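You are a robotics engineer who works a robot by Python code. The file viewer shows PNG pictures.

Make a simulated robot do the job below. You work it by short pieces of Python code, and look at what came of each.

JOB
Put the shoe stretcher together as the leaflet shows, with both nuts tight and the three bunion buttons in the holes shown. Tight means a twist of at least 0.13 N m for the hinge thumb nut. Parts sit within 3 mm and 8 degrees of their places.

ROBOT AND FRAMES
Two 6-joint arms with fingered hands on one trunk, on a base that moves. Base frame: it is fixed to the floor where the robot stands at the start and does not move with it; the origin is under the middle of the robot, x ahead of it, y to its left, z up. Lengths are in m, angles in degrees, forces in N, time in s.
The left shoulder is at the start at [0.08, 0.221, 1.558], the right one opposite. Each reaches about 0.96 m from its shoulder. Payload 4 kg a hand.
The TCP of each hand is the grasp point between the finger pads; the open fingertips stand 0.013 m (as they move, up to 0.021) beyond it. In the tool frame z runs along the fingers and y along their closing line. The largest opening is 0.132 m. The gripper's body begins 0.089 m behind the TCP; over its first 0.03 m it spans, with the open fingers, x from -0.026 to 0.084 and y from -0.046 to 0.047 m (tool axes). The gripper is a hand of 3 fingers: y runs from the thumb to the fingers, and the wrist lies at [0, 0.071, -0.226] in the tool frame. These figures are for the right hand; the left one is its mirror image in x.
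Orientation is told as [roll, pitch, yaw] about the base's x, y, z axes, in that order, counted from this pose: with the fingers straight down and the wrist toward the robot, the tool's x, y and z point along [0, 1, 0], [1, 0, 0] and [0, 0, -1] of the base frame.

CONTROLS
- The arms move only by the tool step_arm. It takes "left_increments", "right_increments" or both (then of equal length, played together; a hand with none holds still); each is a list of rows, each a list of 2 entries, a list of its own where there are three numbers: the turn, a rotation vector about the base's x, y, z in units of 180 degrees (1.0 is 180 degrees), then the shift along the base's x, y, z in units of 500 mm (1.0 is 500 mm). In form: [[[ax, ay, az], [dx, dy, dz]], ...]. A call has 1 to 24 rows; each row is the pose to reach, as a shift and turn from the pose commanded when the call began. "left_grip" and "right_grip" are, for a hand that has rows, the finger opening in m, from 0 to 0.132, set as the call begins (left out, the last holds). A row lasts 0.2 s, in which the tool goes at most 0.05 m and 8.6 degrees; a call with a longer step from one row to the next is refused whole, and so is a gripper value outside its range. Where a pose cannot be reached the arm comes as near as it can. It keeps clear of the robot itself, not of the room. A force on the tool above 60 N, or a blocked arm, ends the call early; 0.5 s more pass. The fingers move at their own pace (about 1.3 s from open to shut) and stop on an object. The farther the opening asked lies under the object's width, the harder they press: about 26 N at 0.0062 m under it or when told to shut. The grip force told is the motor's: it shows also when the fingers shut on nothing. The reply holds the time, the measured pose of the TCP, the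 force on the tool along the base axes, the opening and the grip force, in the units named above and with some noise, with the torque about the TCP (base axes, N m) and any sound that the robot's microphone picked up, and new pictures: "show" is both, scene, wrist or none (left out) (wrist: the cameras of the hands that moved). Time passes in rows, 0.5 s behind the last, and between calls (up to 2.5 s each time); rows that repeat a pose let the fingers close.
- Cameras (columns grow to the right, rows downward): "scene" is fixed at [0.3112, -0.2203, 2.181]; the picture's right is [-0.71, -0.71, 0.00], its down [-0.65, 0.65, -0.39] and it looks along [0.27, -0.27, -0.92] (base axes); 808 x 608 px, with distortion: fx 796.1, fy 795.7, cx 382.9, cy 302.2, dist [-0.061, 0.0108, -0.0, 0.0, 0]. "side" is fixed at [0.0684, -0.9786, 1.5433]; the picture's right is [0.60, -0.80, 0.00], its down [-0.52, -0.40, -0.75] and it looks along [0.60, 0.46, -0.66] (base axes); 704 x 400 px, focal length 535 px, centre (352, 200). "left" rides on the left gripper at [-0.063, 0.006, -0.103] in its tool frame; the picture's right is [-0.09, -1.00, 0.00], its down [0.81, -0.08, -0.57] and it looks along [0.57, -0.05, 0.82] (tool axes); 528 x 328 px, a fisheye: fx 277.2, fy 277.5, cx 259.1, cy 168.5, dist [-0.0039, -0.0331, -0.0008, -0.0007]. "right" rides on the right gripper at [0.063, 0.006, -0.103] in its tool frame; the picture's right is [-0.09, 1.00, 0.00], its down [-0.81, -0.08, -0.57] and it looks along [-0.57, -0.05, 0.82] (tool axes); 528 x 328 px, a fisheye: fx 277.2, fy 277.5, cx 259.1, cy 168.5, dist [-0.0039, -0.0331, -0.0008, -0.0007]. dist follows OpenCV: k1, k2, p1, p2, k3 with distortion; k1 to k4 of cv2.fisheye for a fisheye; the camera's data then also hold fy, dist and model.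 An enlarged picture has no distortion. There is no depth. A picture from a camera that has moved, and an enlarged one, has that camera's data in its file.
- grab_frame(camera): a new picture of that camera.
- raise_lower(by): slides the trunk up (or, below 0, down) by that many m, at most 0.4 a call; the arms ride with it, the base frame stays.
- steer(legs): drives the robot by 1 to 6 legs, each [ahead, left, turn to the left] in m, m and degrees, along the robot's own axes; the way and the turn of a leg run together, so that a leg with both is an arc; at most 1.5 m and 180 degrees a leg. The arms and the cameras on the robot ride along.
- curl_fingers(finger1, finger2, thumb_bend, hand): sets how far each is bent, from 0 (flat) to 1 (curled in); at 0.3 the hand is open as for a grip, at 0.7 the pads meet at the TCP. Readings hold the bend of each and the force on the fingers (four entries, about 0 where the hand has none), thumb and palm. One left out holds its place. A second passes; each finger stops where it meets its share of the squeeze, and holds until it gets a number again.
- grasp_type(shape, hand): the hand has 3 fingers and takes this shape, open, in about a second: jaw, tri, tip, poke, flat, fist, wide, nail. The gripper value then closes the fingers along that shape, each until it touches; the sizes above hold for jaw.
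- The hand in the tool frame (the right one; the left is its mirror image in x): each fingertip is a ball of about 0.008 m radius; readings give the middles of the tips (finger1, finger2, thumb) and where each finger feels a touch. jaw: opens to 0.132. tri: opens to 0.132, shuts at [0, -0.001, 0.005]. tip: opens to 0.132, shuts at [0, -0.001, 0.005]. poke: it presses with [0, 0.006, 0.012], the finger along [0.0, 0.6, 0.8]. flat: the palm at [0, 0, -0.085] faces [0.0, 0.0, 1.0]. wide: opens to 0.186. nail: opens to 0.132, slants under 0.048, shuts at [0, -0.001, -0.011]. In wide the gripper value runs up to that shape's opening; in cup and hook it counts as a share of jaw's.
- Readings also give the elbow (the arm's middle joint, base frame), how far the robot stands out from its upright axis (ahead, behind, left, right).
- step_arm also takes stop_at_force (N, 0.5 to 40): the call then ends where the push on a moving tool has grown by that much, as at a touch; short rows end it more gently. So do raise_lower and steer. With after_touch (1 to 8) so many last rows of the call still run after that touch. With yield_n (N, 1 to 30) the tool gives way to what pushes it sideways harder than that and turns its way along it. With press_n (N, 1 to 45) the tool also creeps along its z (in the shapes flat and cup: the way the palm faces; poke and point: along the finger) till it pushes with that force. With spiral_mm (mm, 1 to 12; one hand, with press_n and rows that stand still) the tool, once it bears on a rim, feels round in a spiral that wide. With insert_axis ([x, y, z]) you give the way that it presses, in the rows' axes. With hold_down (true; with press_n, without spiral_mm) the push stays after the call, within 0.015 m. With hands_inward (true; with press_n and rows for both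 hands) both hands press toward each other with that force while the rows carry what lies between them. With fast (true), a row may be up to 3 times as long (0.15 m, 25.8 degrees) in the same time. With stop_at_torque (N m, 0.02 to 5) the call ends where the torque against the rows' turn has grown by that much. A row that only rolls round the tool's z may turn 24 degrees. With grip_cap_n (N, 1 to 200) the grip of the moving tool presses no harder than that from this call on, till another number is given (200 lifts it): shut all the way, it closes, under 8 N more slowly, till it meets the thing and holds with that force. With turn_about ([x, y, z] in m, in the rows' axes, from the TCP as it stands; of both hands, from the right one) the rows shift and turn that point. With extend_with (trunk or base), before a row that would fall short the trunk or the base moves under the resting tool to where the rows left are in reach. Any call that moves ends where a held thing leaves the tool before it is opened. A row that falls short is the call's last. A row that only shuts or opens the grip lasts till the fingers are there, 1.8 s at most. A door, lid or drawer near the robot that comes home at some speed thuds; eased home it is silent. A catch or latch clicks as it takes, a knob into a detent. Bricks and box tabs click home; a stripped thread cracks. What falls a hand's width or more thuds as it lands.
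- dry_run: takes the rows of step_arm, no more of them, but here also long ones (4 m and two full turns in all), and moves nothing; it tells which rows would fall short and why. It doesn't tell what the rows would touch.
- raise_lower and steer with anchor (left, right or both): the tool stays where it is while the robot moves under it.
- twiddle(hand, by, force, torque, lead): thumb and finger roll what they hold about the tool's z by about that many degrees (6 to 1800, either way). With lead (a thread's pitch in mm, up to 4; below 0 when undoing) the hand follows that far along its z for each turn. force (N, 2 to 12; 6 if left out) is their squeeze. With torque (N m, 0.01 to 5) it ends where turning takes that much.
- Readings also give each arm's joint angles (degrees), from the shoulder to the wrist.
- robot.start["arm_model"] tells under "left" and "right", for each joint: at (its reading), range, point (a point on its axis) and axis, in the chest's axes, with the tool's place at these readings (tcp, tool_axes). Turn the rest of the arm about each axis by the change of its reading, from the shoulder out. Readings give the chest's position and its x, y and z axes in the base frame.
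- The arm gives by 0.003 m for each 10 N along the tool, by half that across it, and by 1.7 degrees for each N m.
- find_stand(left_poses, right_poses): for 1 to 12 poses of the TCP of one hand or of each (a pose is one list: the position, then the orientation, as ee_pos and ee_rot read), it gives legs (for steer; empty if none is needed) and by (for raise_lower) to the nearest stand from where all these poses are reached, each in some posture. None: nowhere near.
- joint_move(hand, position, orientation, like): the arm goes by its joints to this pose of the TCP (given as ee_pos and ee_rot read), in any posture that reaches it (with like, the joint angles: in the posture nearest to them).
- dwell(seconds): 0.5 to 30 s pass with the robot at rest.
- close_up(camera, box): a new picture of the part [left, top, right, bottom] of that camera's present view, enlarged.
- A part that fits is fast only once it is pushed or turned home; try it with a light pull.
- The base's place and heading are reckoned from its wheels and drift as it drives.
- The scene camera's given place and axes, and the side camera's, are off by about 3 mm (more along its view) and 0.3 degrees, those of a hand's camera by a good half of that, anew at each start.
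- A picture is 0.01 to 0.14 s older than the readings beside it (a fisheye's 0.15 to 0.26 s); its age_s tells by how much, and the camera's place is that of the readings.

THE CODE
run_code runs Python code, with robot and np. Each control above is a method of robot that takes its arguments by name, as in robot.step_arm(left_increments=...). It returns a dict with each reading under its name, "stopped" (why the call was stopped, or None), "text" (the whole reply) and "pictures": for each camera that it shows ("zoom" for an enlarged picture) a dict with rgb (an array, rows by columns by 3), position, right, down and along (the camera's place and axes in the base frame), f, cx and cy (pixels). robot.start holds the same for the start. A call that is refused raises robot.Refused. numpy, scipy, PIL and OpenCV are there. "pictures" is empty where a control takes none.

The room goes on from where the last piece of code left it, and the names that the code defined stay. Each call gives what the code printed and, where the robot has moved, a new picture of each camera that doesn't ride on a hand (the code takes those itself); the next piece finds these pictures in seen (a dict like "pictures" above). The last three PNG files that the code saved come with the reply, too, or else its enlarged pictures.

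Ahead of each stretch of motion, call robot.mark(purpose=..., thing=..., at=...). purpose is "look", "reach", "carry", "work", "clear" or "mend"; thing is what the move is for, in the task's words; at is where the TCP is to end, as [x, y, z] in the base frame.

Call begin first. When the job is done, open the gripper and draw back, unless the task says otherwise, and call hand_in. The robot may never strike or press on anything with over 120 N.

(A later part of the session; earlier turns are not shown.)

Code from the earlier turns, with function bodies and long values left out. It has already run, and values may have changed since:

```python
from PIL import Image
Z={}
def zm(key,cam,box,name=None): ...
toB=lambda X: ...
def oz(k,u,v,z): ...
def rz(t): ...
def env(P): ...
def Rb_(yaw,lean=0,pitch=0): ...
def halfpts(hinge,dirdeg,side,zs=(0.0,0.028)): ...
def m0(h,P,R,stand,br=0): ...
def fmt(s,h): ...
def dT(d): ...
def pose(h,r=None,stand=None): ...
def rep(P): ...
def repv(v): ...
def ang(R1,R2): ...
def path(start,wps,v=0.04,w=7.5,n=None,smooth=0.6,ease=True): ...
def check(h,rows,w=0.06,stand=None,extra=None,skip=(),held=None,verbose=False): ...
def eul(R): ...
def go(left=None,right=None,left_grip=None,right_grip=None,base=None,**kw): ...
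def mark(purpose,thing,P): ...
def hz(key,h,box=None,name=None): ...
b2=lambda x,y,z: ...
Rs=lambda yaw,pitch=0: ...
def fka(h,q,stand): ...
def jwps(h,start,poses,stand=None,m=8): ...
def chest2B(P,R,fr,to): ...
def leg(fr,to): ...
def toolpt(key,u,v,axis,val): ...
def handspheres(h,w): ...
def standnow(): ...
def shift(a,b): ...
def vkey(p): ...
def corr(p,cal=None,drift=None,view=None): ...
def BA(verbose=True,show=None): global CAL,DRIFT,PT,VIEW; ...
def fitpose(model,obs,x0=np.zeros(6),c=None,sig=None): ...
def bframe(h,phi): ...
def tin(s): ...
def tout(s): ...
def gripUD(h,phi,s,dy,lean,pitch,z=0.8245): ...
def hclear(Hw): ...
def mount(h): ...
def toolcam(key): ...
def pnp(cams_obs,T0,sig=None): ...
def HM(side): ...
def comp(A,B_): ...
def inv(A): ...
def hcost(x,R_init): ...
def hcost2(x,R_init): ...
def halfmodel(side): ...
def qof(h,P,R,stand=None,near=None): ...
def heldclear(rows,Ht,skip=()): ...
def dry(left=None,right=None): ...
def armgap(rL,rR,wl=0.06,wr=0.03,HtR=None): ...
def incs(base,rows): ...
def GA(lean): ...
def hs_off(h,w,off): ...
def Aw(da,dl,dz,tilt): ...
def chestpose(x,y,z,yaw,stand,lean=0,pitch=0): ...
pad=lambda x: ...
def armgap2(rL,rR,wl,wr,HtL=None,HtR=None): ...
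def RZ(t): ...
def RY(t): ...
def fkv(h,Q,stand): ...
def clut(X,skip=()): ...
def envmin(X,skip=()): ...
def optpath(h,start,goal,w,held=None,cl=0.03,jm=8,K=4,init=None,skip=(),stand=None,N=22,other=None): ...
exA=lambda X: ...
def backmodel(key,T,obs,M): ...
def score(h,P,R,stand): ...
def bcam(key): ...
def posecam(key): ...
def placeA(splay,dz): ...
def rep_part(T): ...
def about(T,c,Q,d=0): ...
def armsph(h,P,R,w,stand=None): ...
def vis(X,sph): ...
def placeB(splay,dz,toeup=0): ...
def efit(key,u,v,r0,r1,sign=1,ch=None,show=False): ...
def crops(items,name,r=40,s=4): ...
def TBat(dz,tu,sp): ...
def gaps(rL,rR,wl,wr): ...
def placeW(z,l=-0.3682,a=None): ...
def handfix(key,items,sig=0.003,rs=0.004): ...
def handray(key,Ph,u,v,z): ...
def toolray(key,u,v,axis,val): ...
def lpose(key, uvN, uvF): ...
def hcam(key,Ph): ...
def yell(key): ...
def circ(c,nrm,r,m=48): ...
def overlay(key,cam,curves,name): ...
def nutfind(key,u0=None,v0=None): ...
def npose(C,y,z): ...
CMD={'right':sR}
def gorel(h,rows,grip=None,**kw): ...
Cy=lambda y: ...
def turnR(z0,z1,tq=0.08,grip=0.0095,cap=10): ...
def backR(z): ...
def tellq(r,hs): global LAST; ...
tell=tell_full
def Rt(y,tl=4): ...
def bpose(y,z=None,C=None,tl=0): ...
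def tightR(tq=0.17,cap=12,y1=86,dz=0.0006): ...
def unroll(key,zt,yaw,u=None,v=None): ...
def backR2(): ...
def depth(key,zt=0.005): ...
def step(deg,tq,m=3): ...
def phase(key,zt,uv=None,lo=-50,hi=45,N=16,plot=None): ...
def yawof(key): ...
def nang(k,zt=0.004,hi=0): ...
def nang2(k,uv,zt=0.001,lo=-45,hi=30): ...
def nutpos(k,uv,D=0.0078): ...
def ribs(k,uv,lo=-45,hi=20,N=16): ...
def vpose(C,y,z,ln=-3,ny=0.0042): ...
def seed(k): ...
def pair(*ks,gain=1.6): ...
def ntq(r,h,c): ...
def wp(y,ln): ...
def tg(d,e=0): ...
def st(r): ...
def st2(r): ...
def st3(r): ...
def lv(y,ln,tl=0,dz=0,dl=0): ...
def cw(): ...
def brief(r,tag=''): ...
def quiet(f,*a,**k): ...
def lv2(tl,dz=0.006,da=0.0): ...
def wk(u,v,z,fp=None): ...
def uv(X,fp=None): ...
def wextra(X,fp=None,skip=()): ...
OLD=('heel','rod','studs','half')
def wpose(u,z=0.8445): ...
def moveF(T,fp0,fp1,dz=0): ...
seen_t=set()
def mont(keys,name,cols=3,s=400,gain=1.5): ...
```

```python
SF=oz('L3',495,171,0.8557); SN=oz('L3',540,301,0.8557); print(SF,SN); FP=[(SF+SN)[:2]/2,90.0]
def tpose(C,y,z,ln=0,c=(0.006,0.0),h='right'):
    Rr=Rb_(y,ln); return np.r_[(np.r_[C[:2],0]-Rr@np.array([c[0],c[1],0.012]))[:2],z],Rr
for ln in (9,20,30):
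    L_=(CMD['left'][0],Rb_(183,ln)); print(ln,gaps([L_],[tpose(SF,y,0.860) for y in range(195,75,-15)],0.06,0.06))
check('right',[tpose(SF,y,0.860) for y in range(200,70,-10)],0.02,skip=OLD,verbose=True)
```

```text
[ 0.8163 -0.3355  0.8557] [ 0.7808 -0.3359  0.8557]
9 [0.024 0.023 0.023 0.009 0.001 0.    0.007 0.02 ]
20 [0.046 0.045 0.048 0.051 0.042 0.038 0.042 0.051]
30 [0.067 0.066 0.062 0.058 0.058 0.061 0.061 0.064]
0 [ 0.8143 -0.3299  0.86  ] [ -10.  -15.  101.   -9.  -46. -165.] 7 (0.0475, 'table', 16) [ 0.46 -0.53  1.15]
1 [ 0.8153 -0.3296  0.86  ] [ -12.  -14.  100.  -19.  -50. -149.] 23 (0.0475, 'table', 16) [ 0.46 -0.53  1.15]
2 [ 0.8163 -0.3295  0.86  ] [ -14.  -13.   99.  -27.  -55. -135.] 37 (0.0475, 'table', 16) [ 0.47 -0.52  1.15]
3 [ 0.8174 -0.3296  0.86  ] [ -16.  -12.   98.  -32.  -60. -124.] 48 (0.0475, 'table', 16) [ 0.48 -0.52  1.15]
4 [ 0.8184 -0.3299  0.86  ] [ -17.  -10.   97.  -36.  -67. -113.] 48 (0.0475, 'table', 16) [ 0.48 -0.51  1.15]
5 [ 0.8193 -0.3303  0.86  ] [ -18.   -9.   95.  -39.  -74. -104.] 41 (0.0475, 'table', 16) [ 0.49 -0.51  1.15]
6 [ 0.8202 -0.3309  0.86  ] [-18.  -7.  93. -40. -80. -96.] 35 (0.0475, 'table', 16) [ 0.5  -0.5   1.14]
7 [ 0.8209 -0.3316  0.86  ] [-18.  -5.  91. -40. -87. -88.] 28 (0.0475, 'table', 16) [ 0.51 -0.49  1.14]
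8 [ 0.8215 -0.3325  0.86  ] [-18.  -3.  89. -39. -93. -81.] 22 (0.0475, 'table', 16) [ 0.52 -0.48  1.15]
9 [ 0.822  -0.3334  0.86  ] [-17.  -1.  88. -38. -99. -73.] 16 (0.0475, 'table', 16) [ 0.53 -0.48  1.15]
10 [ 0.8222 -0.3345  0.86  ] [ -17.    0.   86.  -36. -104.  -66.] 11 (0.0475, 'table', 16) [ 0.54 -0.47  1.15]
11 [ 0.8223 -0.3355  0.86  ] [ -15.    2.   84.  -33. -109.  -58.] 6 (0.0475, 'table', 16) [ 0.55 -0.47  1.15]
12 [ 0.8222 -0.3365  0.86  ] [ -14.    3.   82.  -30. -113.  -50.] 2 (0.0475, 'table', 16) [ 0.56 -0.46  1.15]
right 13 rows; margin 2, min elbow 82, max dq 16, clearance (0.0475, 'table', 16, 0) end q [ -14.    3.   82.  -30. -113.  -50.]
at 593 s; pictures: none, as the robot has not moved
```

```python
sL,sR=CMD['left'],CMD['right']
Lh=(sL[0],Rb_(184,20)); hov=tpose(SF,194,0.877)
rowsR=[(sR[0]-[0,0,0.0008],sR[1])]*2+path(sR,[(sR[0]+[0.001,0.002,0.030],sR[1]),(hov[0]+[-0.004,-0.02,0.002],Rb_(189)),hov],v=0.02)
rowsL=path(sL,[Lh],n=7)
check('left',rowsL,0.06,skip=OLD); check('right',rowsR,0.10,extra=wextra,skip=OLD); print(gaps(rowsL,rowsR,0.06,0.1))
if dry(left=rowsL+[rowsL[-1]]*(len(rowsR)-len(rowsL)),right=rowsR):
    mark('reach','hinge thumb nut (far stud)',tpose(SF,194,0.860)[0])
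    r=go(left=rowsL,right=rowsR,right_grip=0.100,base=dict(CMD)); CMD['left']=rowsL[-1]; CMD['right']=rowsR[-1]
    r=tell(robot.curl_fingers(finger1=0.61,finger2=0.42,thumb_bend=0.61,hand='right'),['right']); print(r['right_fingertips'])
    hz('M1','right',[225,95,315,185],'j1.png'); zm('L3','scene',[420,310,560,400],'j3.png')
```

```text
left 7 rows; margin 8, min elbow 77, max dq 3, clearance (0.0196, 'table', 22, 6) end q [ -31.    2.   77.   10.  -38. -164.]
right 9 rows; margin 15, min elbow 98, max dq 3, clearance (0.0024, 'w_half1', 27, 0) end q [ -11.  -15.  104.  -15.  -51. -157.]
[0.083 0.087 0.09  0.091 0.087 0.078 0.067 0.057 0.051]
every row is in reach
left t=596.9 [ 0.7988 -0.2204  0.8362] yaw -176.5 lean 19.8 pitch 0.5 F [-0.1  0.4 -0.5] M [ 0.07 -0.05 -0.1 ] w 0.0562 g 5.7 ff [1.8, 4.0, 0.1, 0.0, 5.2, 0.0] q [-31.0, 1.6, 0.0, 78.4, 9.7, -38.4, -164.2]
right t=596.9 [ 0.8156 -0.3271  0.8763] yaw -165.8 lean -0.1 pitch 0.2 F [0.1 0.1 0.1] M [-0.05 -0.01  0.01] w 0.1001 g 0.1 ff [0.0, 0.0, 0.0, 0.1, 0.0, 0.1] q [-11.9, -15.5, 0.0, 103.9, -15.3, -51.1, -155.7]
  > left joints allow a turn about the tool's z of: [0.0, -340.0]
  > right joints allow a turn about the tool's z of: [110.0, -10.0]
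  > stops so far: 1, the hardest at 66 N
right t=598.3 [ 0.8156 -0.3271  0.8763] yaw -165.9 lean -0.1 pitch 0.2 F [0.2 0.2 0. ] M [-0.02 -0.01 -0.02] w 0.0385 g 0.1 ff [0.1, 0.1, 0.1, 0.0, 0.0, 0.0] q [-11.9, -15.5, 0.0, 103.9, -15.3, -51.0, -155.6]
  > stops so far: 1, the hardest at 66 N
[[0.0114, 0.0278, 0.006], [-0.0121, 0.0549, 0.0062], [-0.0004, -0.0244, 0.0042]]
at 598 s; pictures: scene, side, j1.png, j3.png
```

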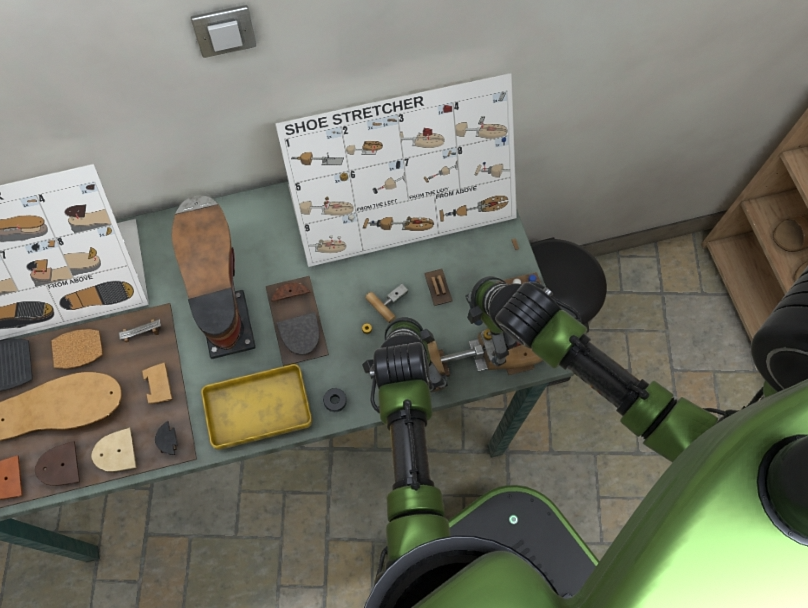

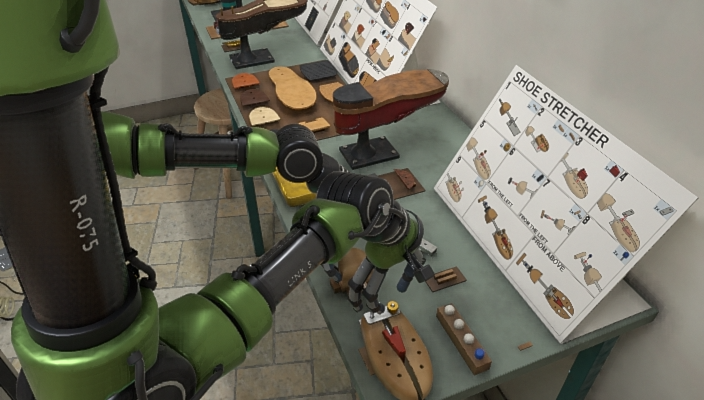

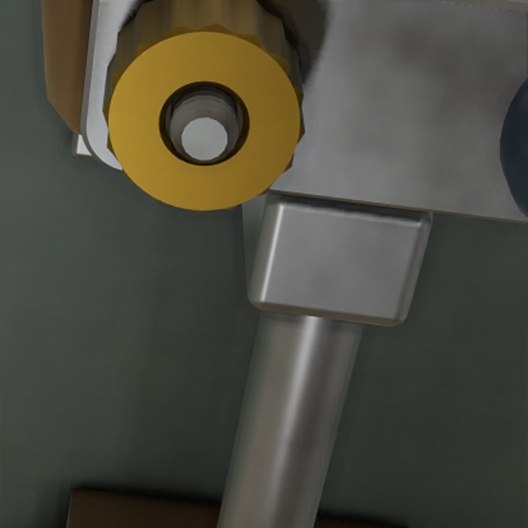

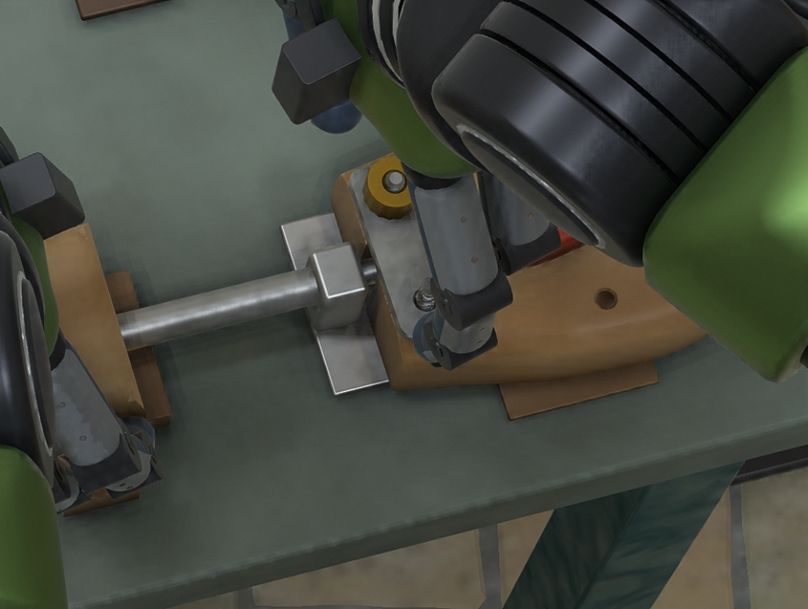

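```python
hz('M1','right',[215,80,295,160],'j1.png')
u=seed('M1'); print(u); c=nutpos('M1',u,0.0080); print(c*1000); P,R=pose('right'); print('nut in bench by reading',P+R@c)
ribs('M1',u)
f=Z['M1']['f']; s=f/1412; e=efit('M1',*u,30*s,52*s,sign=1,ch=[1,1,-2]); print(e); print(toolray('M1',e[0],e[1],2,P[2]-0.8531)*1000)
```

```text
(np.int64(289), np.float64(226.86167512690355))
[ 7.9364  1.1973 24.1522]
nut in bench by reading [ 0.8163 -0.335   0.8521]
M1 [ 7.9  1.2 24.2] rib 9.4 amp 0.16 res 0.09
(296.3, 237.3, 94.0, 100.6, 0.13)
[ 8.317   1.2492 23.1705]
at 598 s; pictures: j1.png
```

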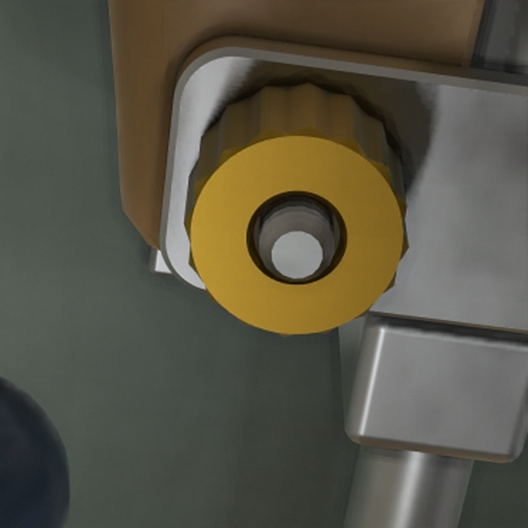

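```python
CF=np.array([0.8163,-0.3351]); sR=CMD['right']; off=CMD['right'][0]-pose('right')[0]; print(off); CMD['right']=pose('right'); sR=CMD['right']
g=tpose(CF,194,0.860)
rows=[(sR[0]*(1-f)+g[0]*f+[0,0,(sR[0][2]-g[0][2])*(f-fz)],g[1]) for f,fz in ((0.6,0.3),(1,0.7),(1,0.93),(1,1))]
r=go(left=[CMD['left']]*4,right=rows,left_grip=0.046,base=dict(CMD),grip_cap_n=200); CMD['right']=rows[-1]
hz('M2','right',[225,105,305,185],'j1.png'); u=seed('M2'); ribs('M2',u)
def tt(r,h='right',c=(0.006,0,0.01)):
    f=lambda a:None if a is None else (np.array(a)*1000).round(1).tolist()
    print('  tips',f(r[h+'_fingertips']),'touch',[f(x) for x in (r.get(h+'_touch') or [])],'bend',r[h+'_bend'],'T %.3f'%ntq(r,h,c))
tt(r)
```

```text
[-0.0008 -0.0026  0.0007]
left t=599.6 [ 0.7987 -0.2203  0.836 ] yaw -176.4 lean 19.8 pitch 0.5 F [ 0.2  1.3 -1. ] M [ 0.04 -0.01 -0.09] w 0.0541 g 25.5 ff [11.1, 13.9, 0.0, 0.0, 24.9, 0.1] q [-31.0, 1.6, 0.0, 78.4, 9.7, -38.4, -164.1]
right t=599.6 [ 0.8147 -0.3309  0.8586] yaw -166.0 lean 0.1 pitch -0.3 F [ 0.1 -0.  -0.7] M [-0.01  0.   -0.03] w 0.0339 g 0.1 ff [0.0, 0.0, 0.1, 0.1, 0.0, 0.0] q [-11.7, -15.6, 0.0, 101.1, -16.3, -47.9, -154.7]
  > left joints allow a turn about the tool's z of: [0.0, -340.0]
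  > right joints allow a turn about the tool's z of: [110.0, -10.0]
  > stops so far: 1, the hardest at 66 N
M2 [ 4.5 -0.3  7.5] rib 11.4 amp 0.14 res 0.06
  tips [[11.2, 22.4, 4.7], [-12.1, 54.9, 6.2], [-0.4, -24.4, 4.2]] touch [] bend [0.61, 0.42, 0.61] T -0.031
at 600 s; pictures: scene, side, j1.png
```

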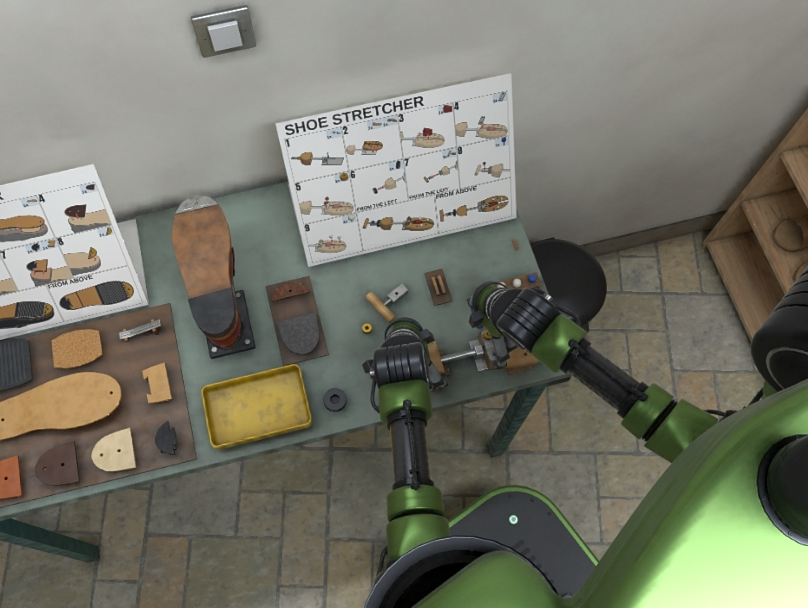

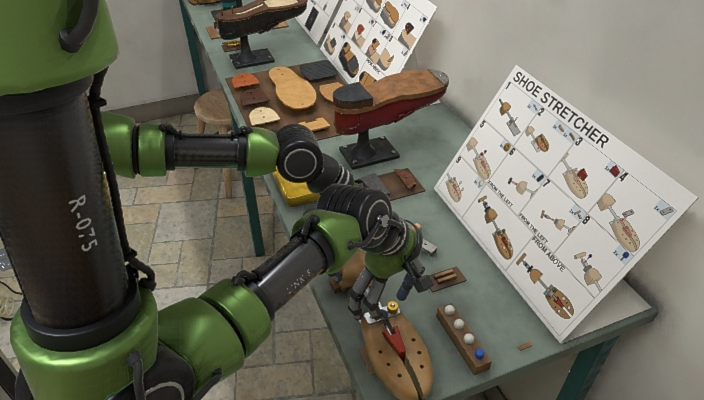

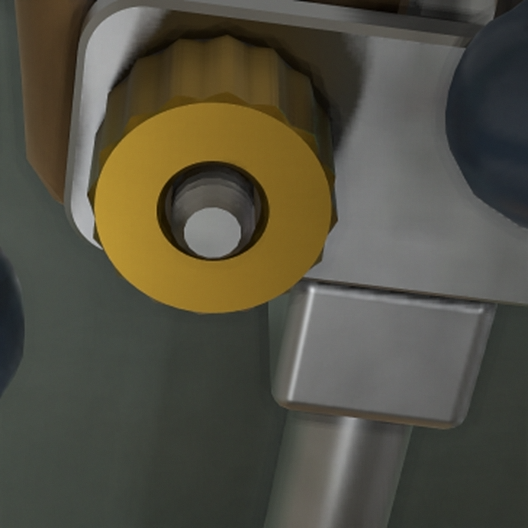

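```python
b=CMD['right']; g=(b[0]+b[1]@np.array([-0.0012,-0.0003,0]),b[1])
mark('work','hinge thumb nut (far stud)',g[0])
r=gorel('right',[g])
r=tell(robot.curl_fingers(finger1=0.725,thumb_bend=0.735,hand='right'),['right']); tt(r)
hz('M3','right',[225,105,305,185],'j1.png')
try: u=seed('M3'); ribs('M3',u)
except Exception as e: print(e)
```

```text
right t=600.2 [ 0.8142 -0.3295  0.8601] yaw -166.0 lean 0.1 pitch -0.3 F [-0.7 -0.2 -0.4] M [-0.04  0.   -0.03] w 0.0339 g 0.1 ff [0.0, 0.1, 0.0, 0.0, 0.0, 0.0] q [-11.9, -15.5, 0.0, 101.0, -16.4, -48.0, -154.5]
  > right joints allow a turn about the tool's z of: [110.0, -10.0]
  > stops so far: 1, the hardest at 66 N
right t=601.3 [ 0.8148 -0.3288  0.865 ] yaw -166.0 lean 0.1 pitch -0.4 F [1.8 0.3 8.1] M [-0.06  0.01  0.03] w 0.0068 g 10.4 ff [9.4, 0.0, 0.1, 0.1, 11.6, 0.0] q [-11.9, -15.5, 0.0, 101.5, -16.5, -48.3, -154.6]
  > stops so far: 1, the hardest at 66 N
  tips [[12.3, 12.4, 6.0], [-12.1, 54.9, 6.2], [1.0, -7.5, 4.8]] touch [[10.0, 8.8, 11.0], None, [2.9, -6.4, 12.9]] bend [0.67, 0.42, 0.7] T 0.019
M3 [12.6  3.7 -0.7] rib 5.5 amp 0.12 res 0.07
at 601 s; pictures: scene, side, j1.png
```

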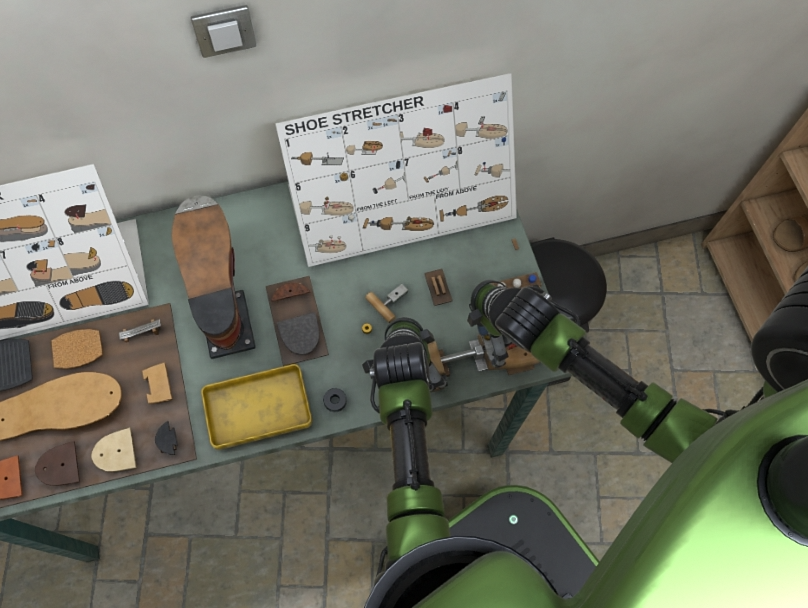

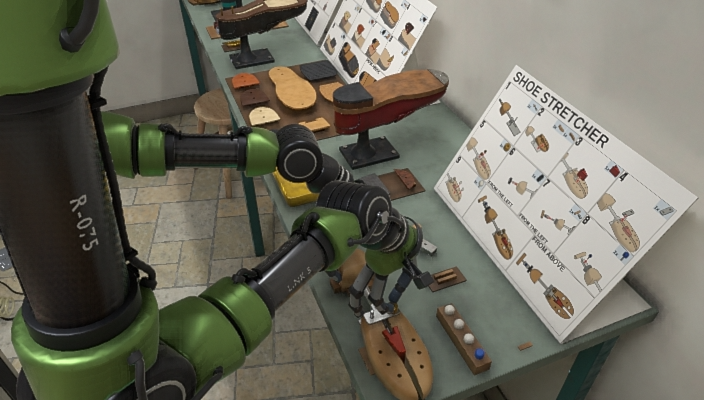

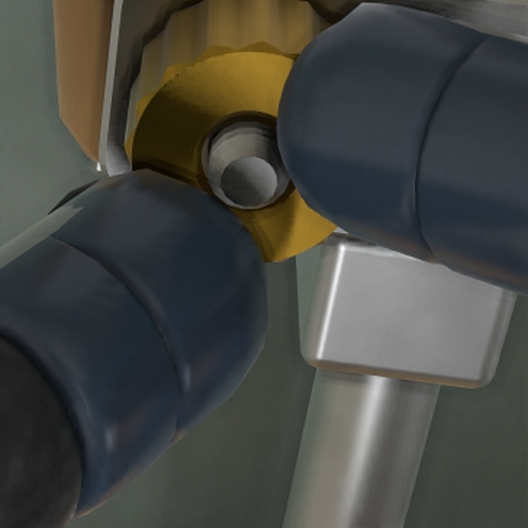

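```python
mark('mend','hinge thumb nut (far stud)',tpose(CF,194,0.857)[0])
r=tell(robot.curl_fingers(finger1=0.625,thumb_bend=0.63,hand='right'),['right']); tt(r)
hz('M4','right',[225,105,305,185],'j1.png'); u=seed('M4'); ribs('M4',u)
c=nutpos('M4',u,0.0080); P,R=pose('right'); print(P+R@c, CMD['right'][0])
```

```text
right t=602.4 [ 0.8137 -0.33    0.8594] yaw -166.0 lean 0.0 pitch -0.2 F [-0.3  0.2 -0.7] M [-0.   -0.04 -0.01] w 0.0285 g 0.1 ff [0.1, 0.0, 0.0, 0.1, 0.0, 0.0] q [-11.9, -15.6, 0.0, 101.1, -16.4, -48.1, -154.4]
  > stops so far: 1, the hardest at 66 N
  tips [[11.9, 21.0, 7.0], [-12.1, 54.9, 6.2], [0.5, -20.2, 4.1]] touch [] bend [0.62, 0.42, 0.63] T -0.008
M4 [6.4 0.2 7.3] rib 18.3 amp 0.11 res 0.08
[ 0.8151 -0.3363  0.8521] [ 0.8148 -0.328   0.86  ]
at 602 s; pictures: scene, side, j1.png
```

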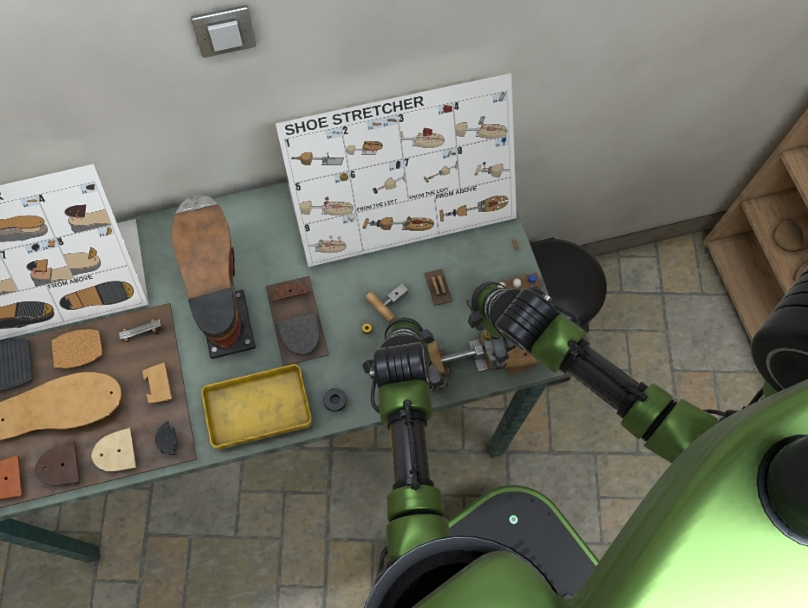

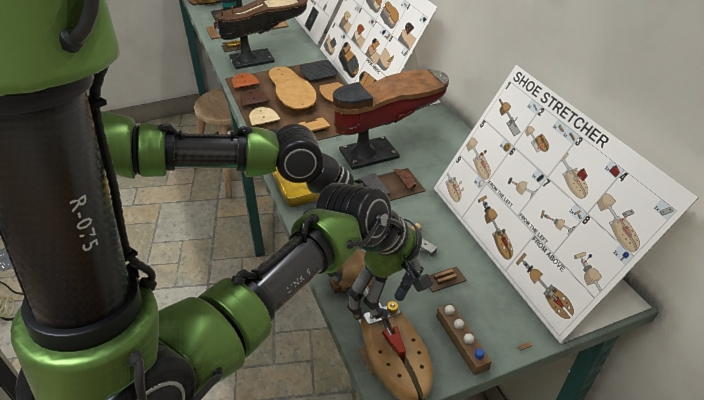

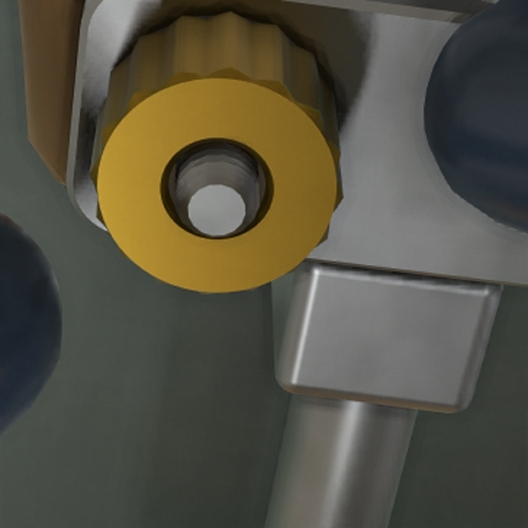

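```python
b=CMD['right']; g=(b[0]-[0,0,0.0033],b[1])
mark('work','hinge thumb nut (far stud)',g[0])
r=gorel('right',[g])
r=tell(robot.curl_fingers(finger1=0.725,thumb_bend=0.735,hand='right'),['right']); tt(r)
hz('M5','right',[225,105,305,185],'j1.png')
try: u=seed('M5'); ribs('M5',u)
except Exception as e: print(e)
```

```text
right t=602.9 [ 0.8131 -0.3296  0.8559] yaw -166.0 lean 0.1 pitch -0.1 F [ 0.2 -0.3 -0.2] M [ 0.02 -0.01 -0.01] w 0.0283 g 0.0 ff [0.0, 0.1, 0.0, 0.0, 0.1, 0.1] q [-12.0, -15.4, 0.0, 100.4, -16.6, -47.5, -154.2]
  > right joints allow a turn about the tool's z of: [110.0, -10.0]
  > stops so far: 1, the hardest at 66 N
right t=604.0 [ 0.8166 -0.3266  0.8574] yaw -165.9 lean -0.0 pitch -0.5 F [3.  4.6 1.6] M [ 0.01 -0.09  0.01] w 0.0097 g 12.6 ff [9.3, 0.0, 0.0, 0.0, 14.6, 0.1] q [-12.1, -15.3, 0.0, 100.5, -16.6, -47.5, -154.1]
  > stops so far: 1, the hardest at 66 N
  tips [[12.2, 14.6, 6.9], [-12.1, 54.9, 6.2], [0.8, -6.5, 4.4]] touch [[11.3, 11.0, 6.0], None, [2.7, -4.1, 6.3]] bend [0.65, 0.42, 0.7] T -0.015
M5 [6.2 3.3 9.5] rib 13.8 amp 0.14 res 0.19
at 604 s; pictures: scene, side, j1.png
```

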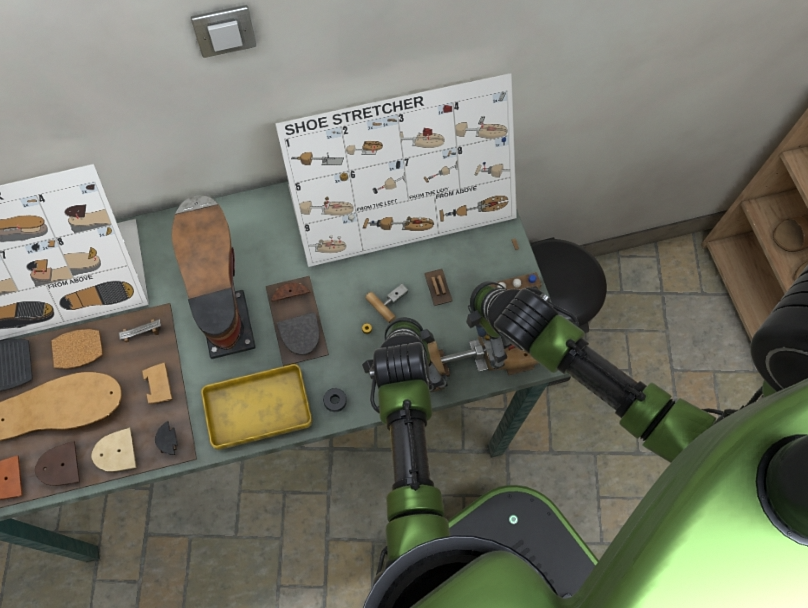

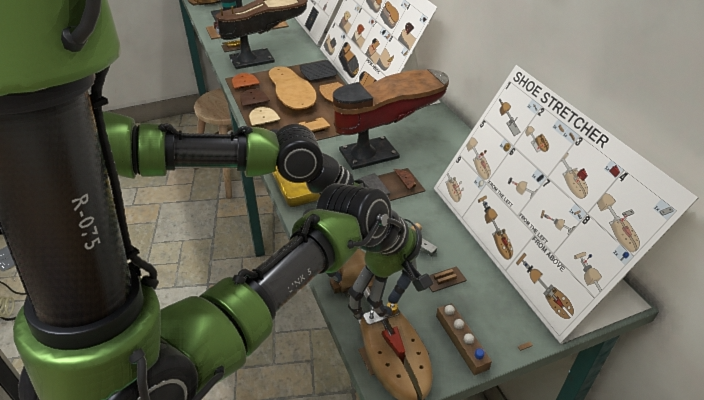

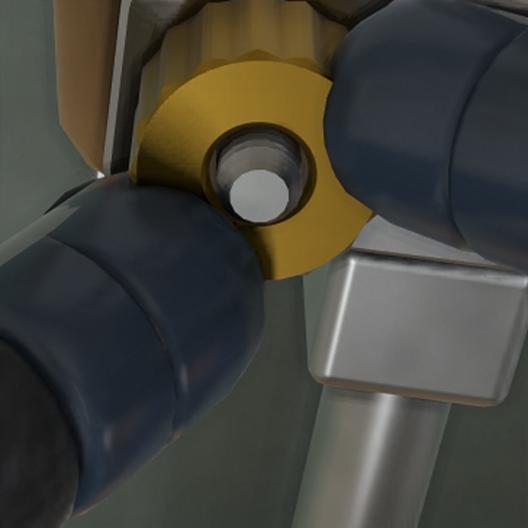

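```python
pvF=np.array([0.8166,-0.3337,0.85])
def turn(h,pv_,deg,m,tq,**kw):
    b=CMD[h]; rows=[about(b,pv_,rz(-deg*(i+1)/m)) for i in range(m)]
    r=go(**{h:rows},base={h:b},stop_at_torque=tq,**kw)
    if not r['stopped']: CMD[h]=rows[-1]
    else:
        R=pose(h)[1]; d=np.degrees(np.arctan2(*(R@b[1].T)[[1,0],0])); CMD[h]=about(b,pv_,rz(d)); print('turned',d)
    return r
r=turn('right',pvF,40,4,0.17); tt(r,c=(0.007,0.003,0.008))
hz('M6','right',[225,105,305,185],'j1.png'); pair('M5','M6').save('j2.png') if pair('M5','M6') is not None else None
```

```text
right t=605.3 [ 0.8212 -0.3284  0.8584] yaw 154.1 lean 0.2 pitch -0.6 F [5.5 0.7 3.4] M [-0.   -0.13  0.08] w 0.0081 g 12.8 ff [8.4, 0.1, 0.0, 0.0, 16.7, 0.0] q [-18.6, -10.0, 0.0, 96.1, -38.6, -71.1, -106.6]
  > right joints allow a turn about the tool's z of: [70.0, -50.0]
  > stops so far: 1, the hardest at 66 N
  tips [[10.8, 13.9, 6.9], [-12.1, 54.9, 6.2], [0.2, -5.9, 3.5]] touch [[11.0, 9.9, 6.0], None, [3.7, -5.5, 8.6]] bend [0.66, 0.42, 0.7] T 0.056
at 605 s; pictures: scene, side, j1.png, a.png
```

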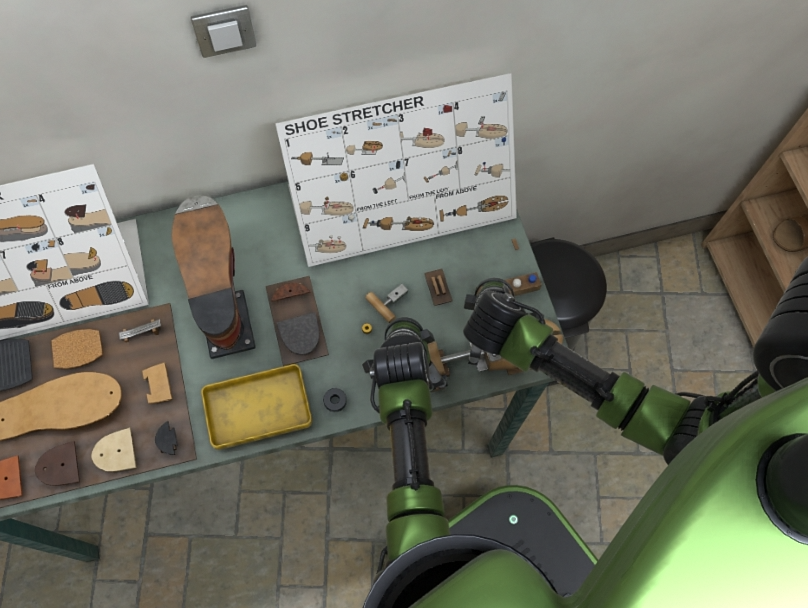

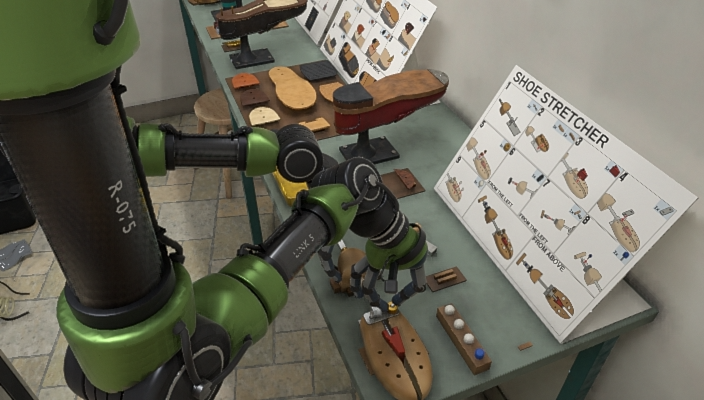

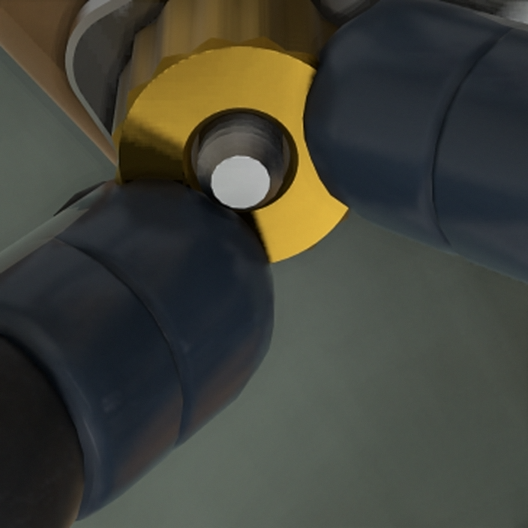

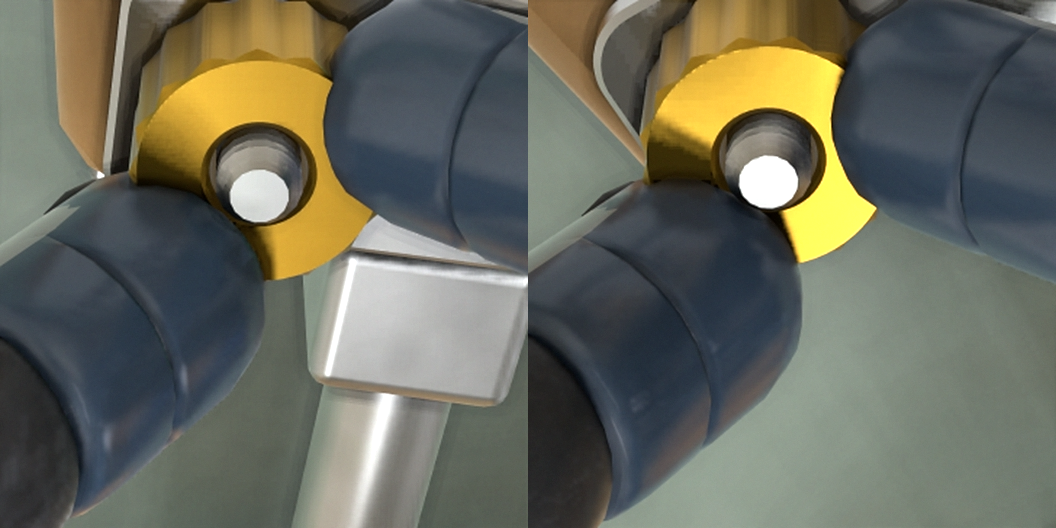

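```python
r=turn('right',pvF,15,2,0.17); tt(r,c=(0.007,0.003,0.008))
hz('M7','right',[225,95,305,175],None); pair('M6','M7')
```

```text
right t=606.2 [ 0.8218 -0.3311  0.8602] yaw 139.1 lean 0.3 pitch -0.7 F [ 6.3 -0.1  4.8] M [-0.06 -0.11  0.09] w 0.008 g 13.2 ff [8.6, 0.1, 0.1, 0.0, 17.4, 0.0] q [-19.3, -7.3, 0.0, 93.4, -40.7, -81.0, -94.2]
  > right joints allow a turn about the tool's z of: [60.0, -60.0]
  > stops so far: 1, the hardest at 66 N
  tips [[12.3, 12.9, 6.3], [-12.1, 54.9, 6.2], [0.2, -5.9, 3.5]] touch [[11.3, 9.9, 6.9], None, [2.7, -4.9, 7.9]] bend [0.66, 0.42, 0.7] T 0.068
at 606 s; pictures: scene, side, a.png
```

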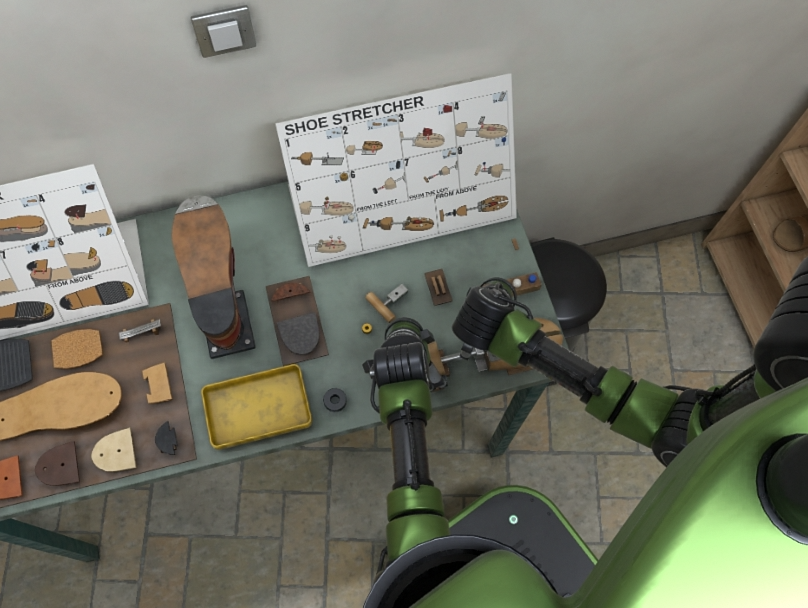

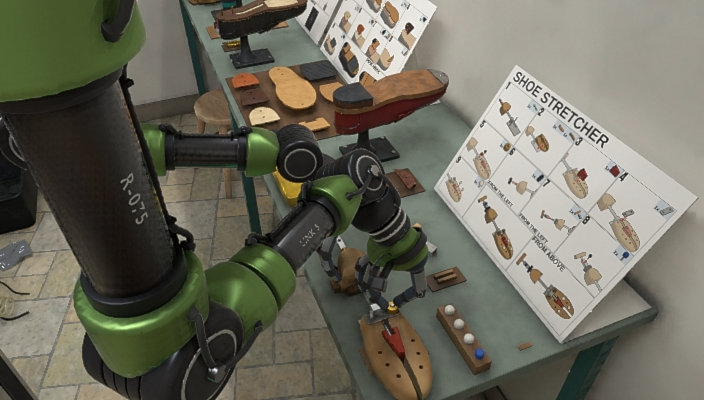

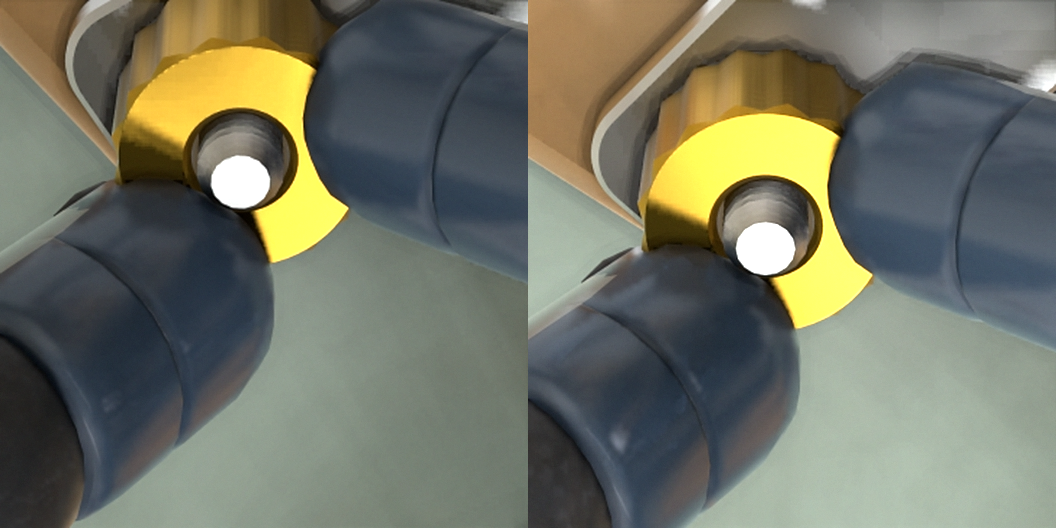

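```python
r=turn('right',pvF,18,2,0.12); tt(r,c=(0.007,0.003,0.008))
hz('M8','right',[225,95,305,175],None); pair('M7','M8')
```

```text
right t=607.0 [ 0.8241 -0.3326  0.8587] yaw 121.1 lean 0.1 pitch -0.6 F [ 7.9 -3.6  5.7] M [-0.08 -0.1   0.12] w 0.008 g 14.0 ff [8.7, 0.0, 0.0, 0.1, 18.8, 0.0] q [-18.7, -3.9, 0.0, 90.2, -40.0, -92.2, -80.8]
  > right joints allow a turn about the tool's z of: [40.0, -80.0]
  > stops so far: 1, the hardest at 66 N
  tips [[12.3, 12.9, 6.3], [-12.1, 54.9, 6.2], [0.2, -5.9, 3.5]] touch [[9.4, 9.3, 7.1], None, [3.3, -4.9, 8.4]] bend [0.66, 0.42, 0.7] T 0.085
at 607 s; pictures: scene, side, a.png
```

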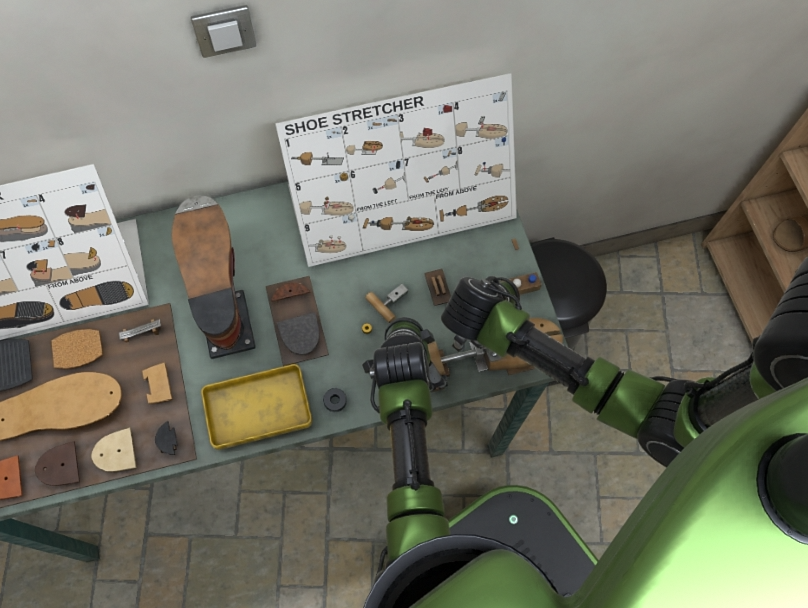

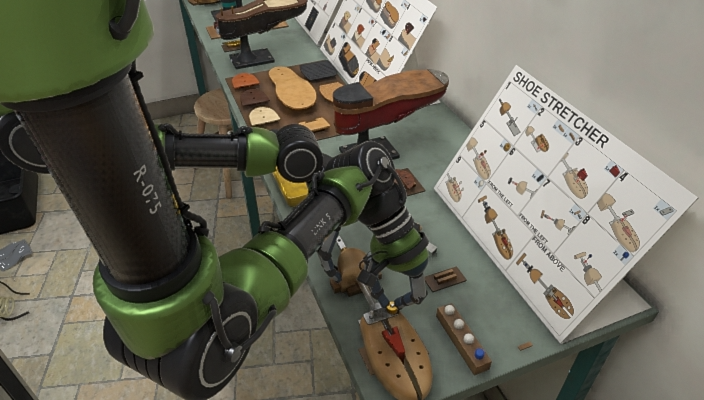

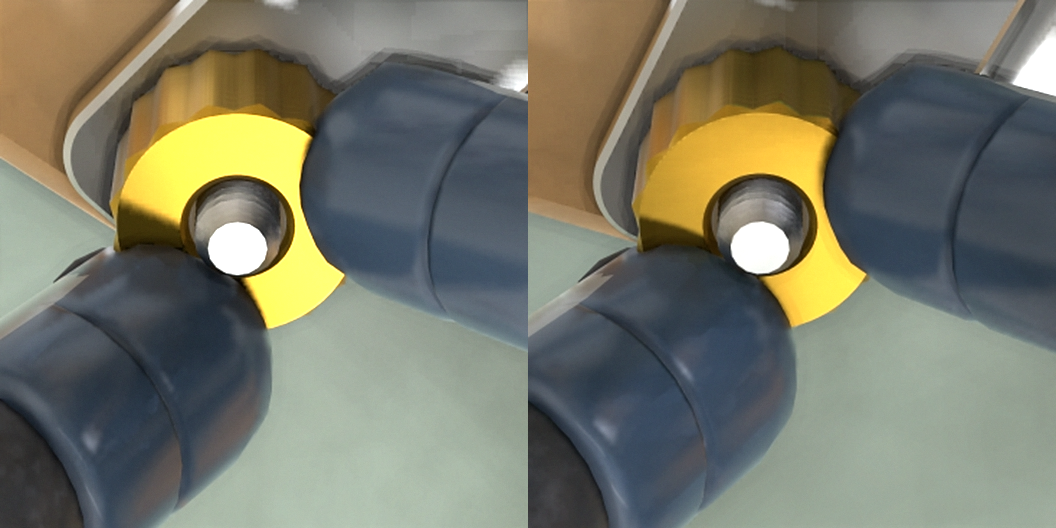

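```python
r=turn('right',pvF,18,2,0.12); tt(r,c=(0.007,0.003,0.008))
hz('M9','right',[225,95,305,175],None); pair('M8','M9')
```

```text
right t=607.8 [ 0.8237 -0.3346  0.8596] yaw 103.0 lean 0.1 pitch -0.4 F [ 9.6 -3.6  3.5] M [-0.07 -0.09  0.09] w 0.008 g 13.7 ff [8.4, 0.0, 0.0, 0.0, 19.3, 0.0] q [-17.3, -0.9, 0.0, 87.0, -37.0, -102.4, -67.7]
  > right joints allow a turn about the tool's z of: [20.0, -100.0]
  > stops so far: 1, the hardest at 66 N
  tips [[12.3, 12.9, 6.3], [-12.1, 54.9, 6.2], [0.1, -6.9, 3.7]] touch [[10.5, 8.8, 7.4], None, [4.0, -5.1, 9.0]] bend [0.66, 0.42, 0.7] T 0.076
at 608 s; pictures: scene, side, a.png
```

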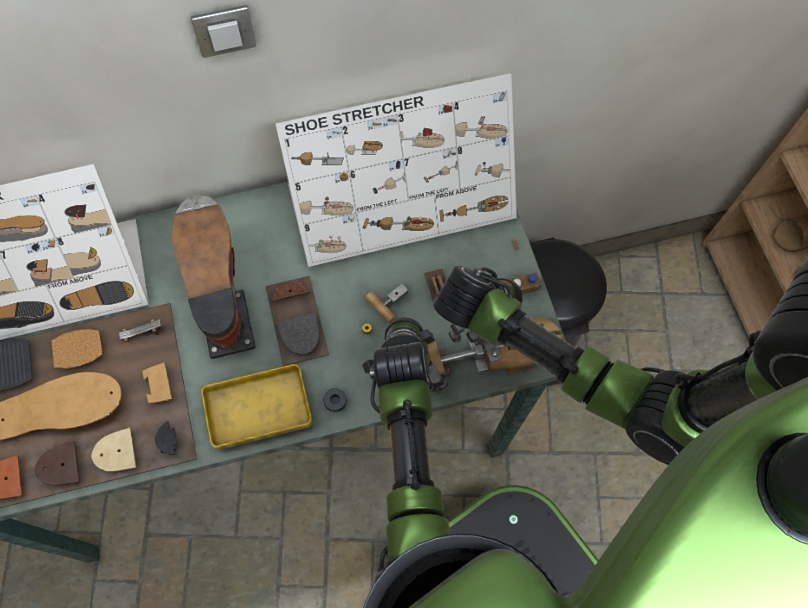

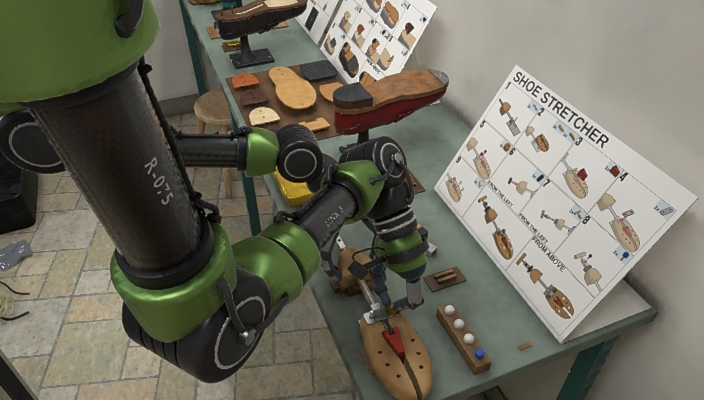

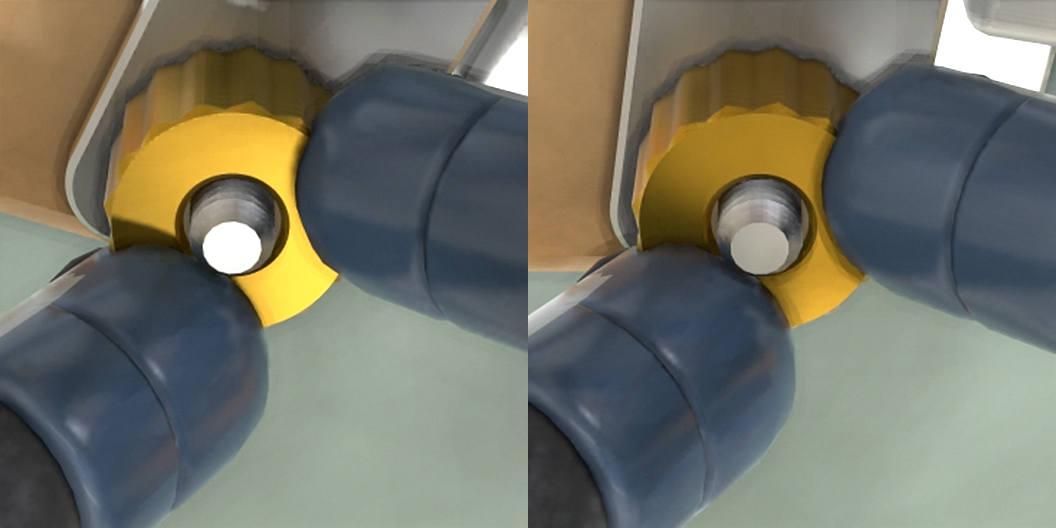

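```python
b=CMD['right']; rows=[about(b,pvF,rz(-10*(i+1)),np.array([0.001*(i+1),0,0])) for i in range(2)]
dry(right=rows); check('right',rows,0.02,skip=OLD)
r=gorel('right',rows,stop_at_torque=0.12); tt(r,c=(0.007,0.003,0.008))
hz('M10','right',[225,95,305,175],None); pair('M9','M10')
```

```text
every row is in reach
right 2 rows; margin 3, min elbow 82, max dq 8, clearance (0.0442, 'table', 16, 0) end q [ -15.    3.   82.  -31. -112.  -52.]
right t=608.6 [ 0.8243 -0.3381  0.8576] yaw 83.1 lean 0.3 pitch -0.1 F [ 3.9 -4.8  7.2] M [-0.1  -0.01  0.11] w 0.0079 g 15.1 ff [10.8, 0.1, 0.1, 0.0, 18.8, 0.1] q [-14.7, 2.4, 0.0, 83.2, -31.1, -112.0, -52.4]
  > right joints allow a turn about the tool's z of: [0.0, -120.0]
  > stops so far: 1, the hardest at 66 N
  tips [[12.3, 12.9, 6.3], [-12.1, 54.9, 6.2], [-0.3, -6.6, 3.1]] touch [[10.4, 10.2, 6.7], None, [3.9, -5.1, 10.3]] bend [0.66, 0.42, 0.7] T 0.093
at 609 s; pictures: scene, side, a.png
```

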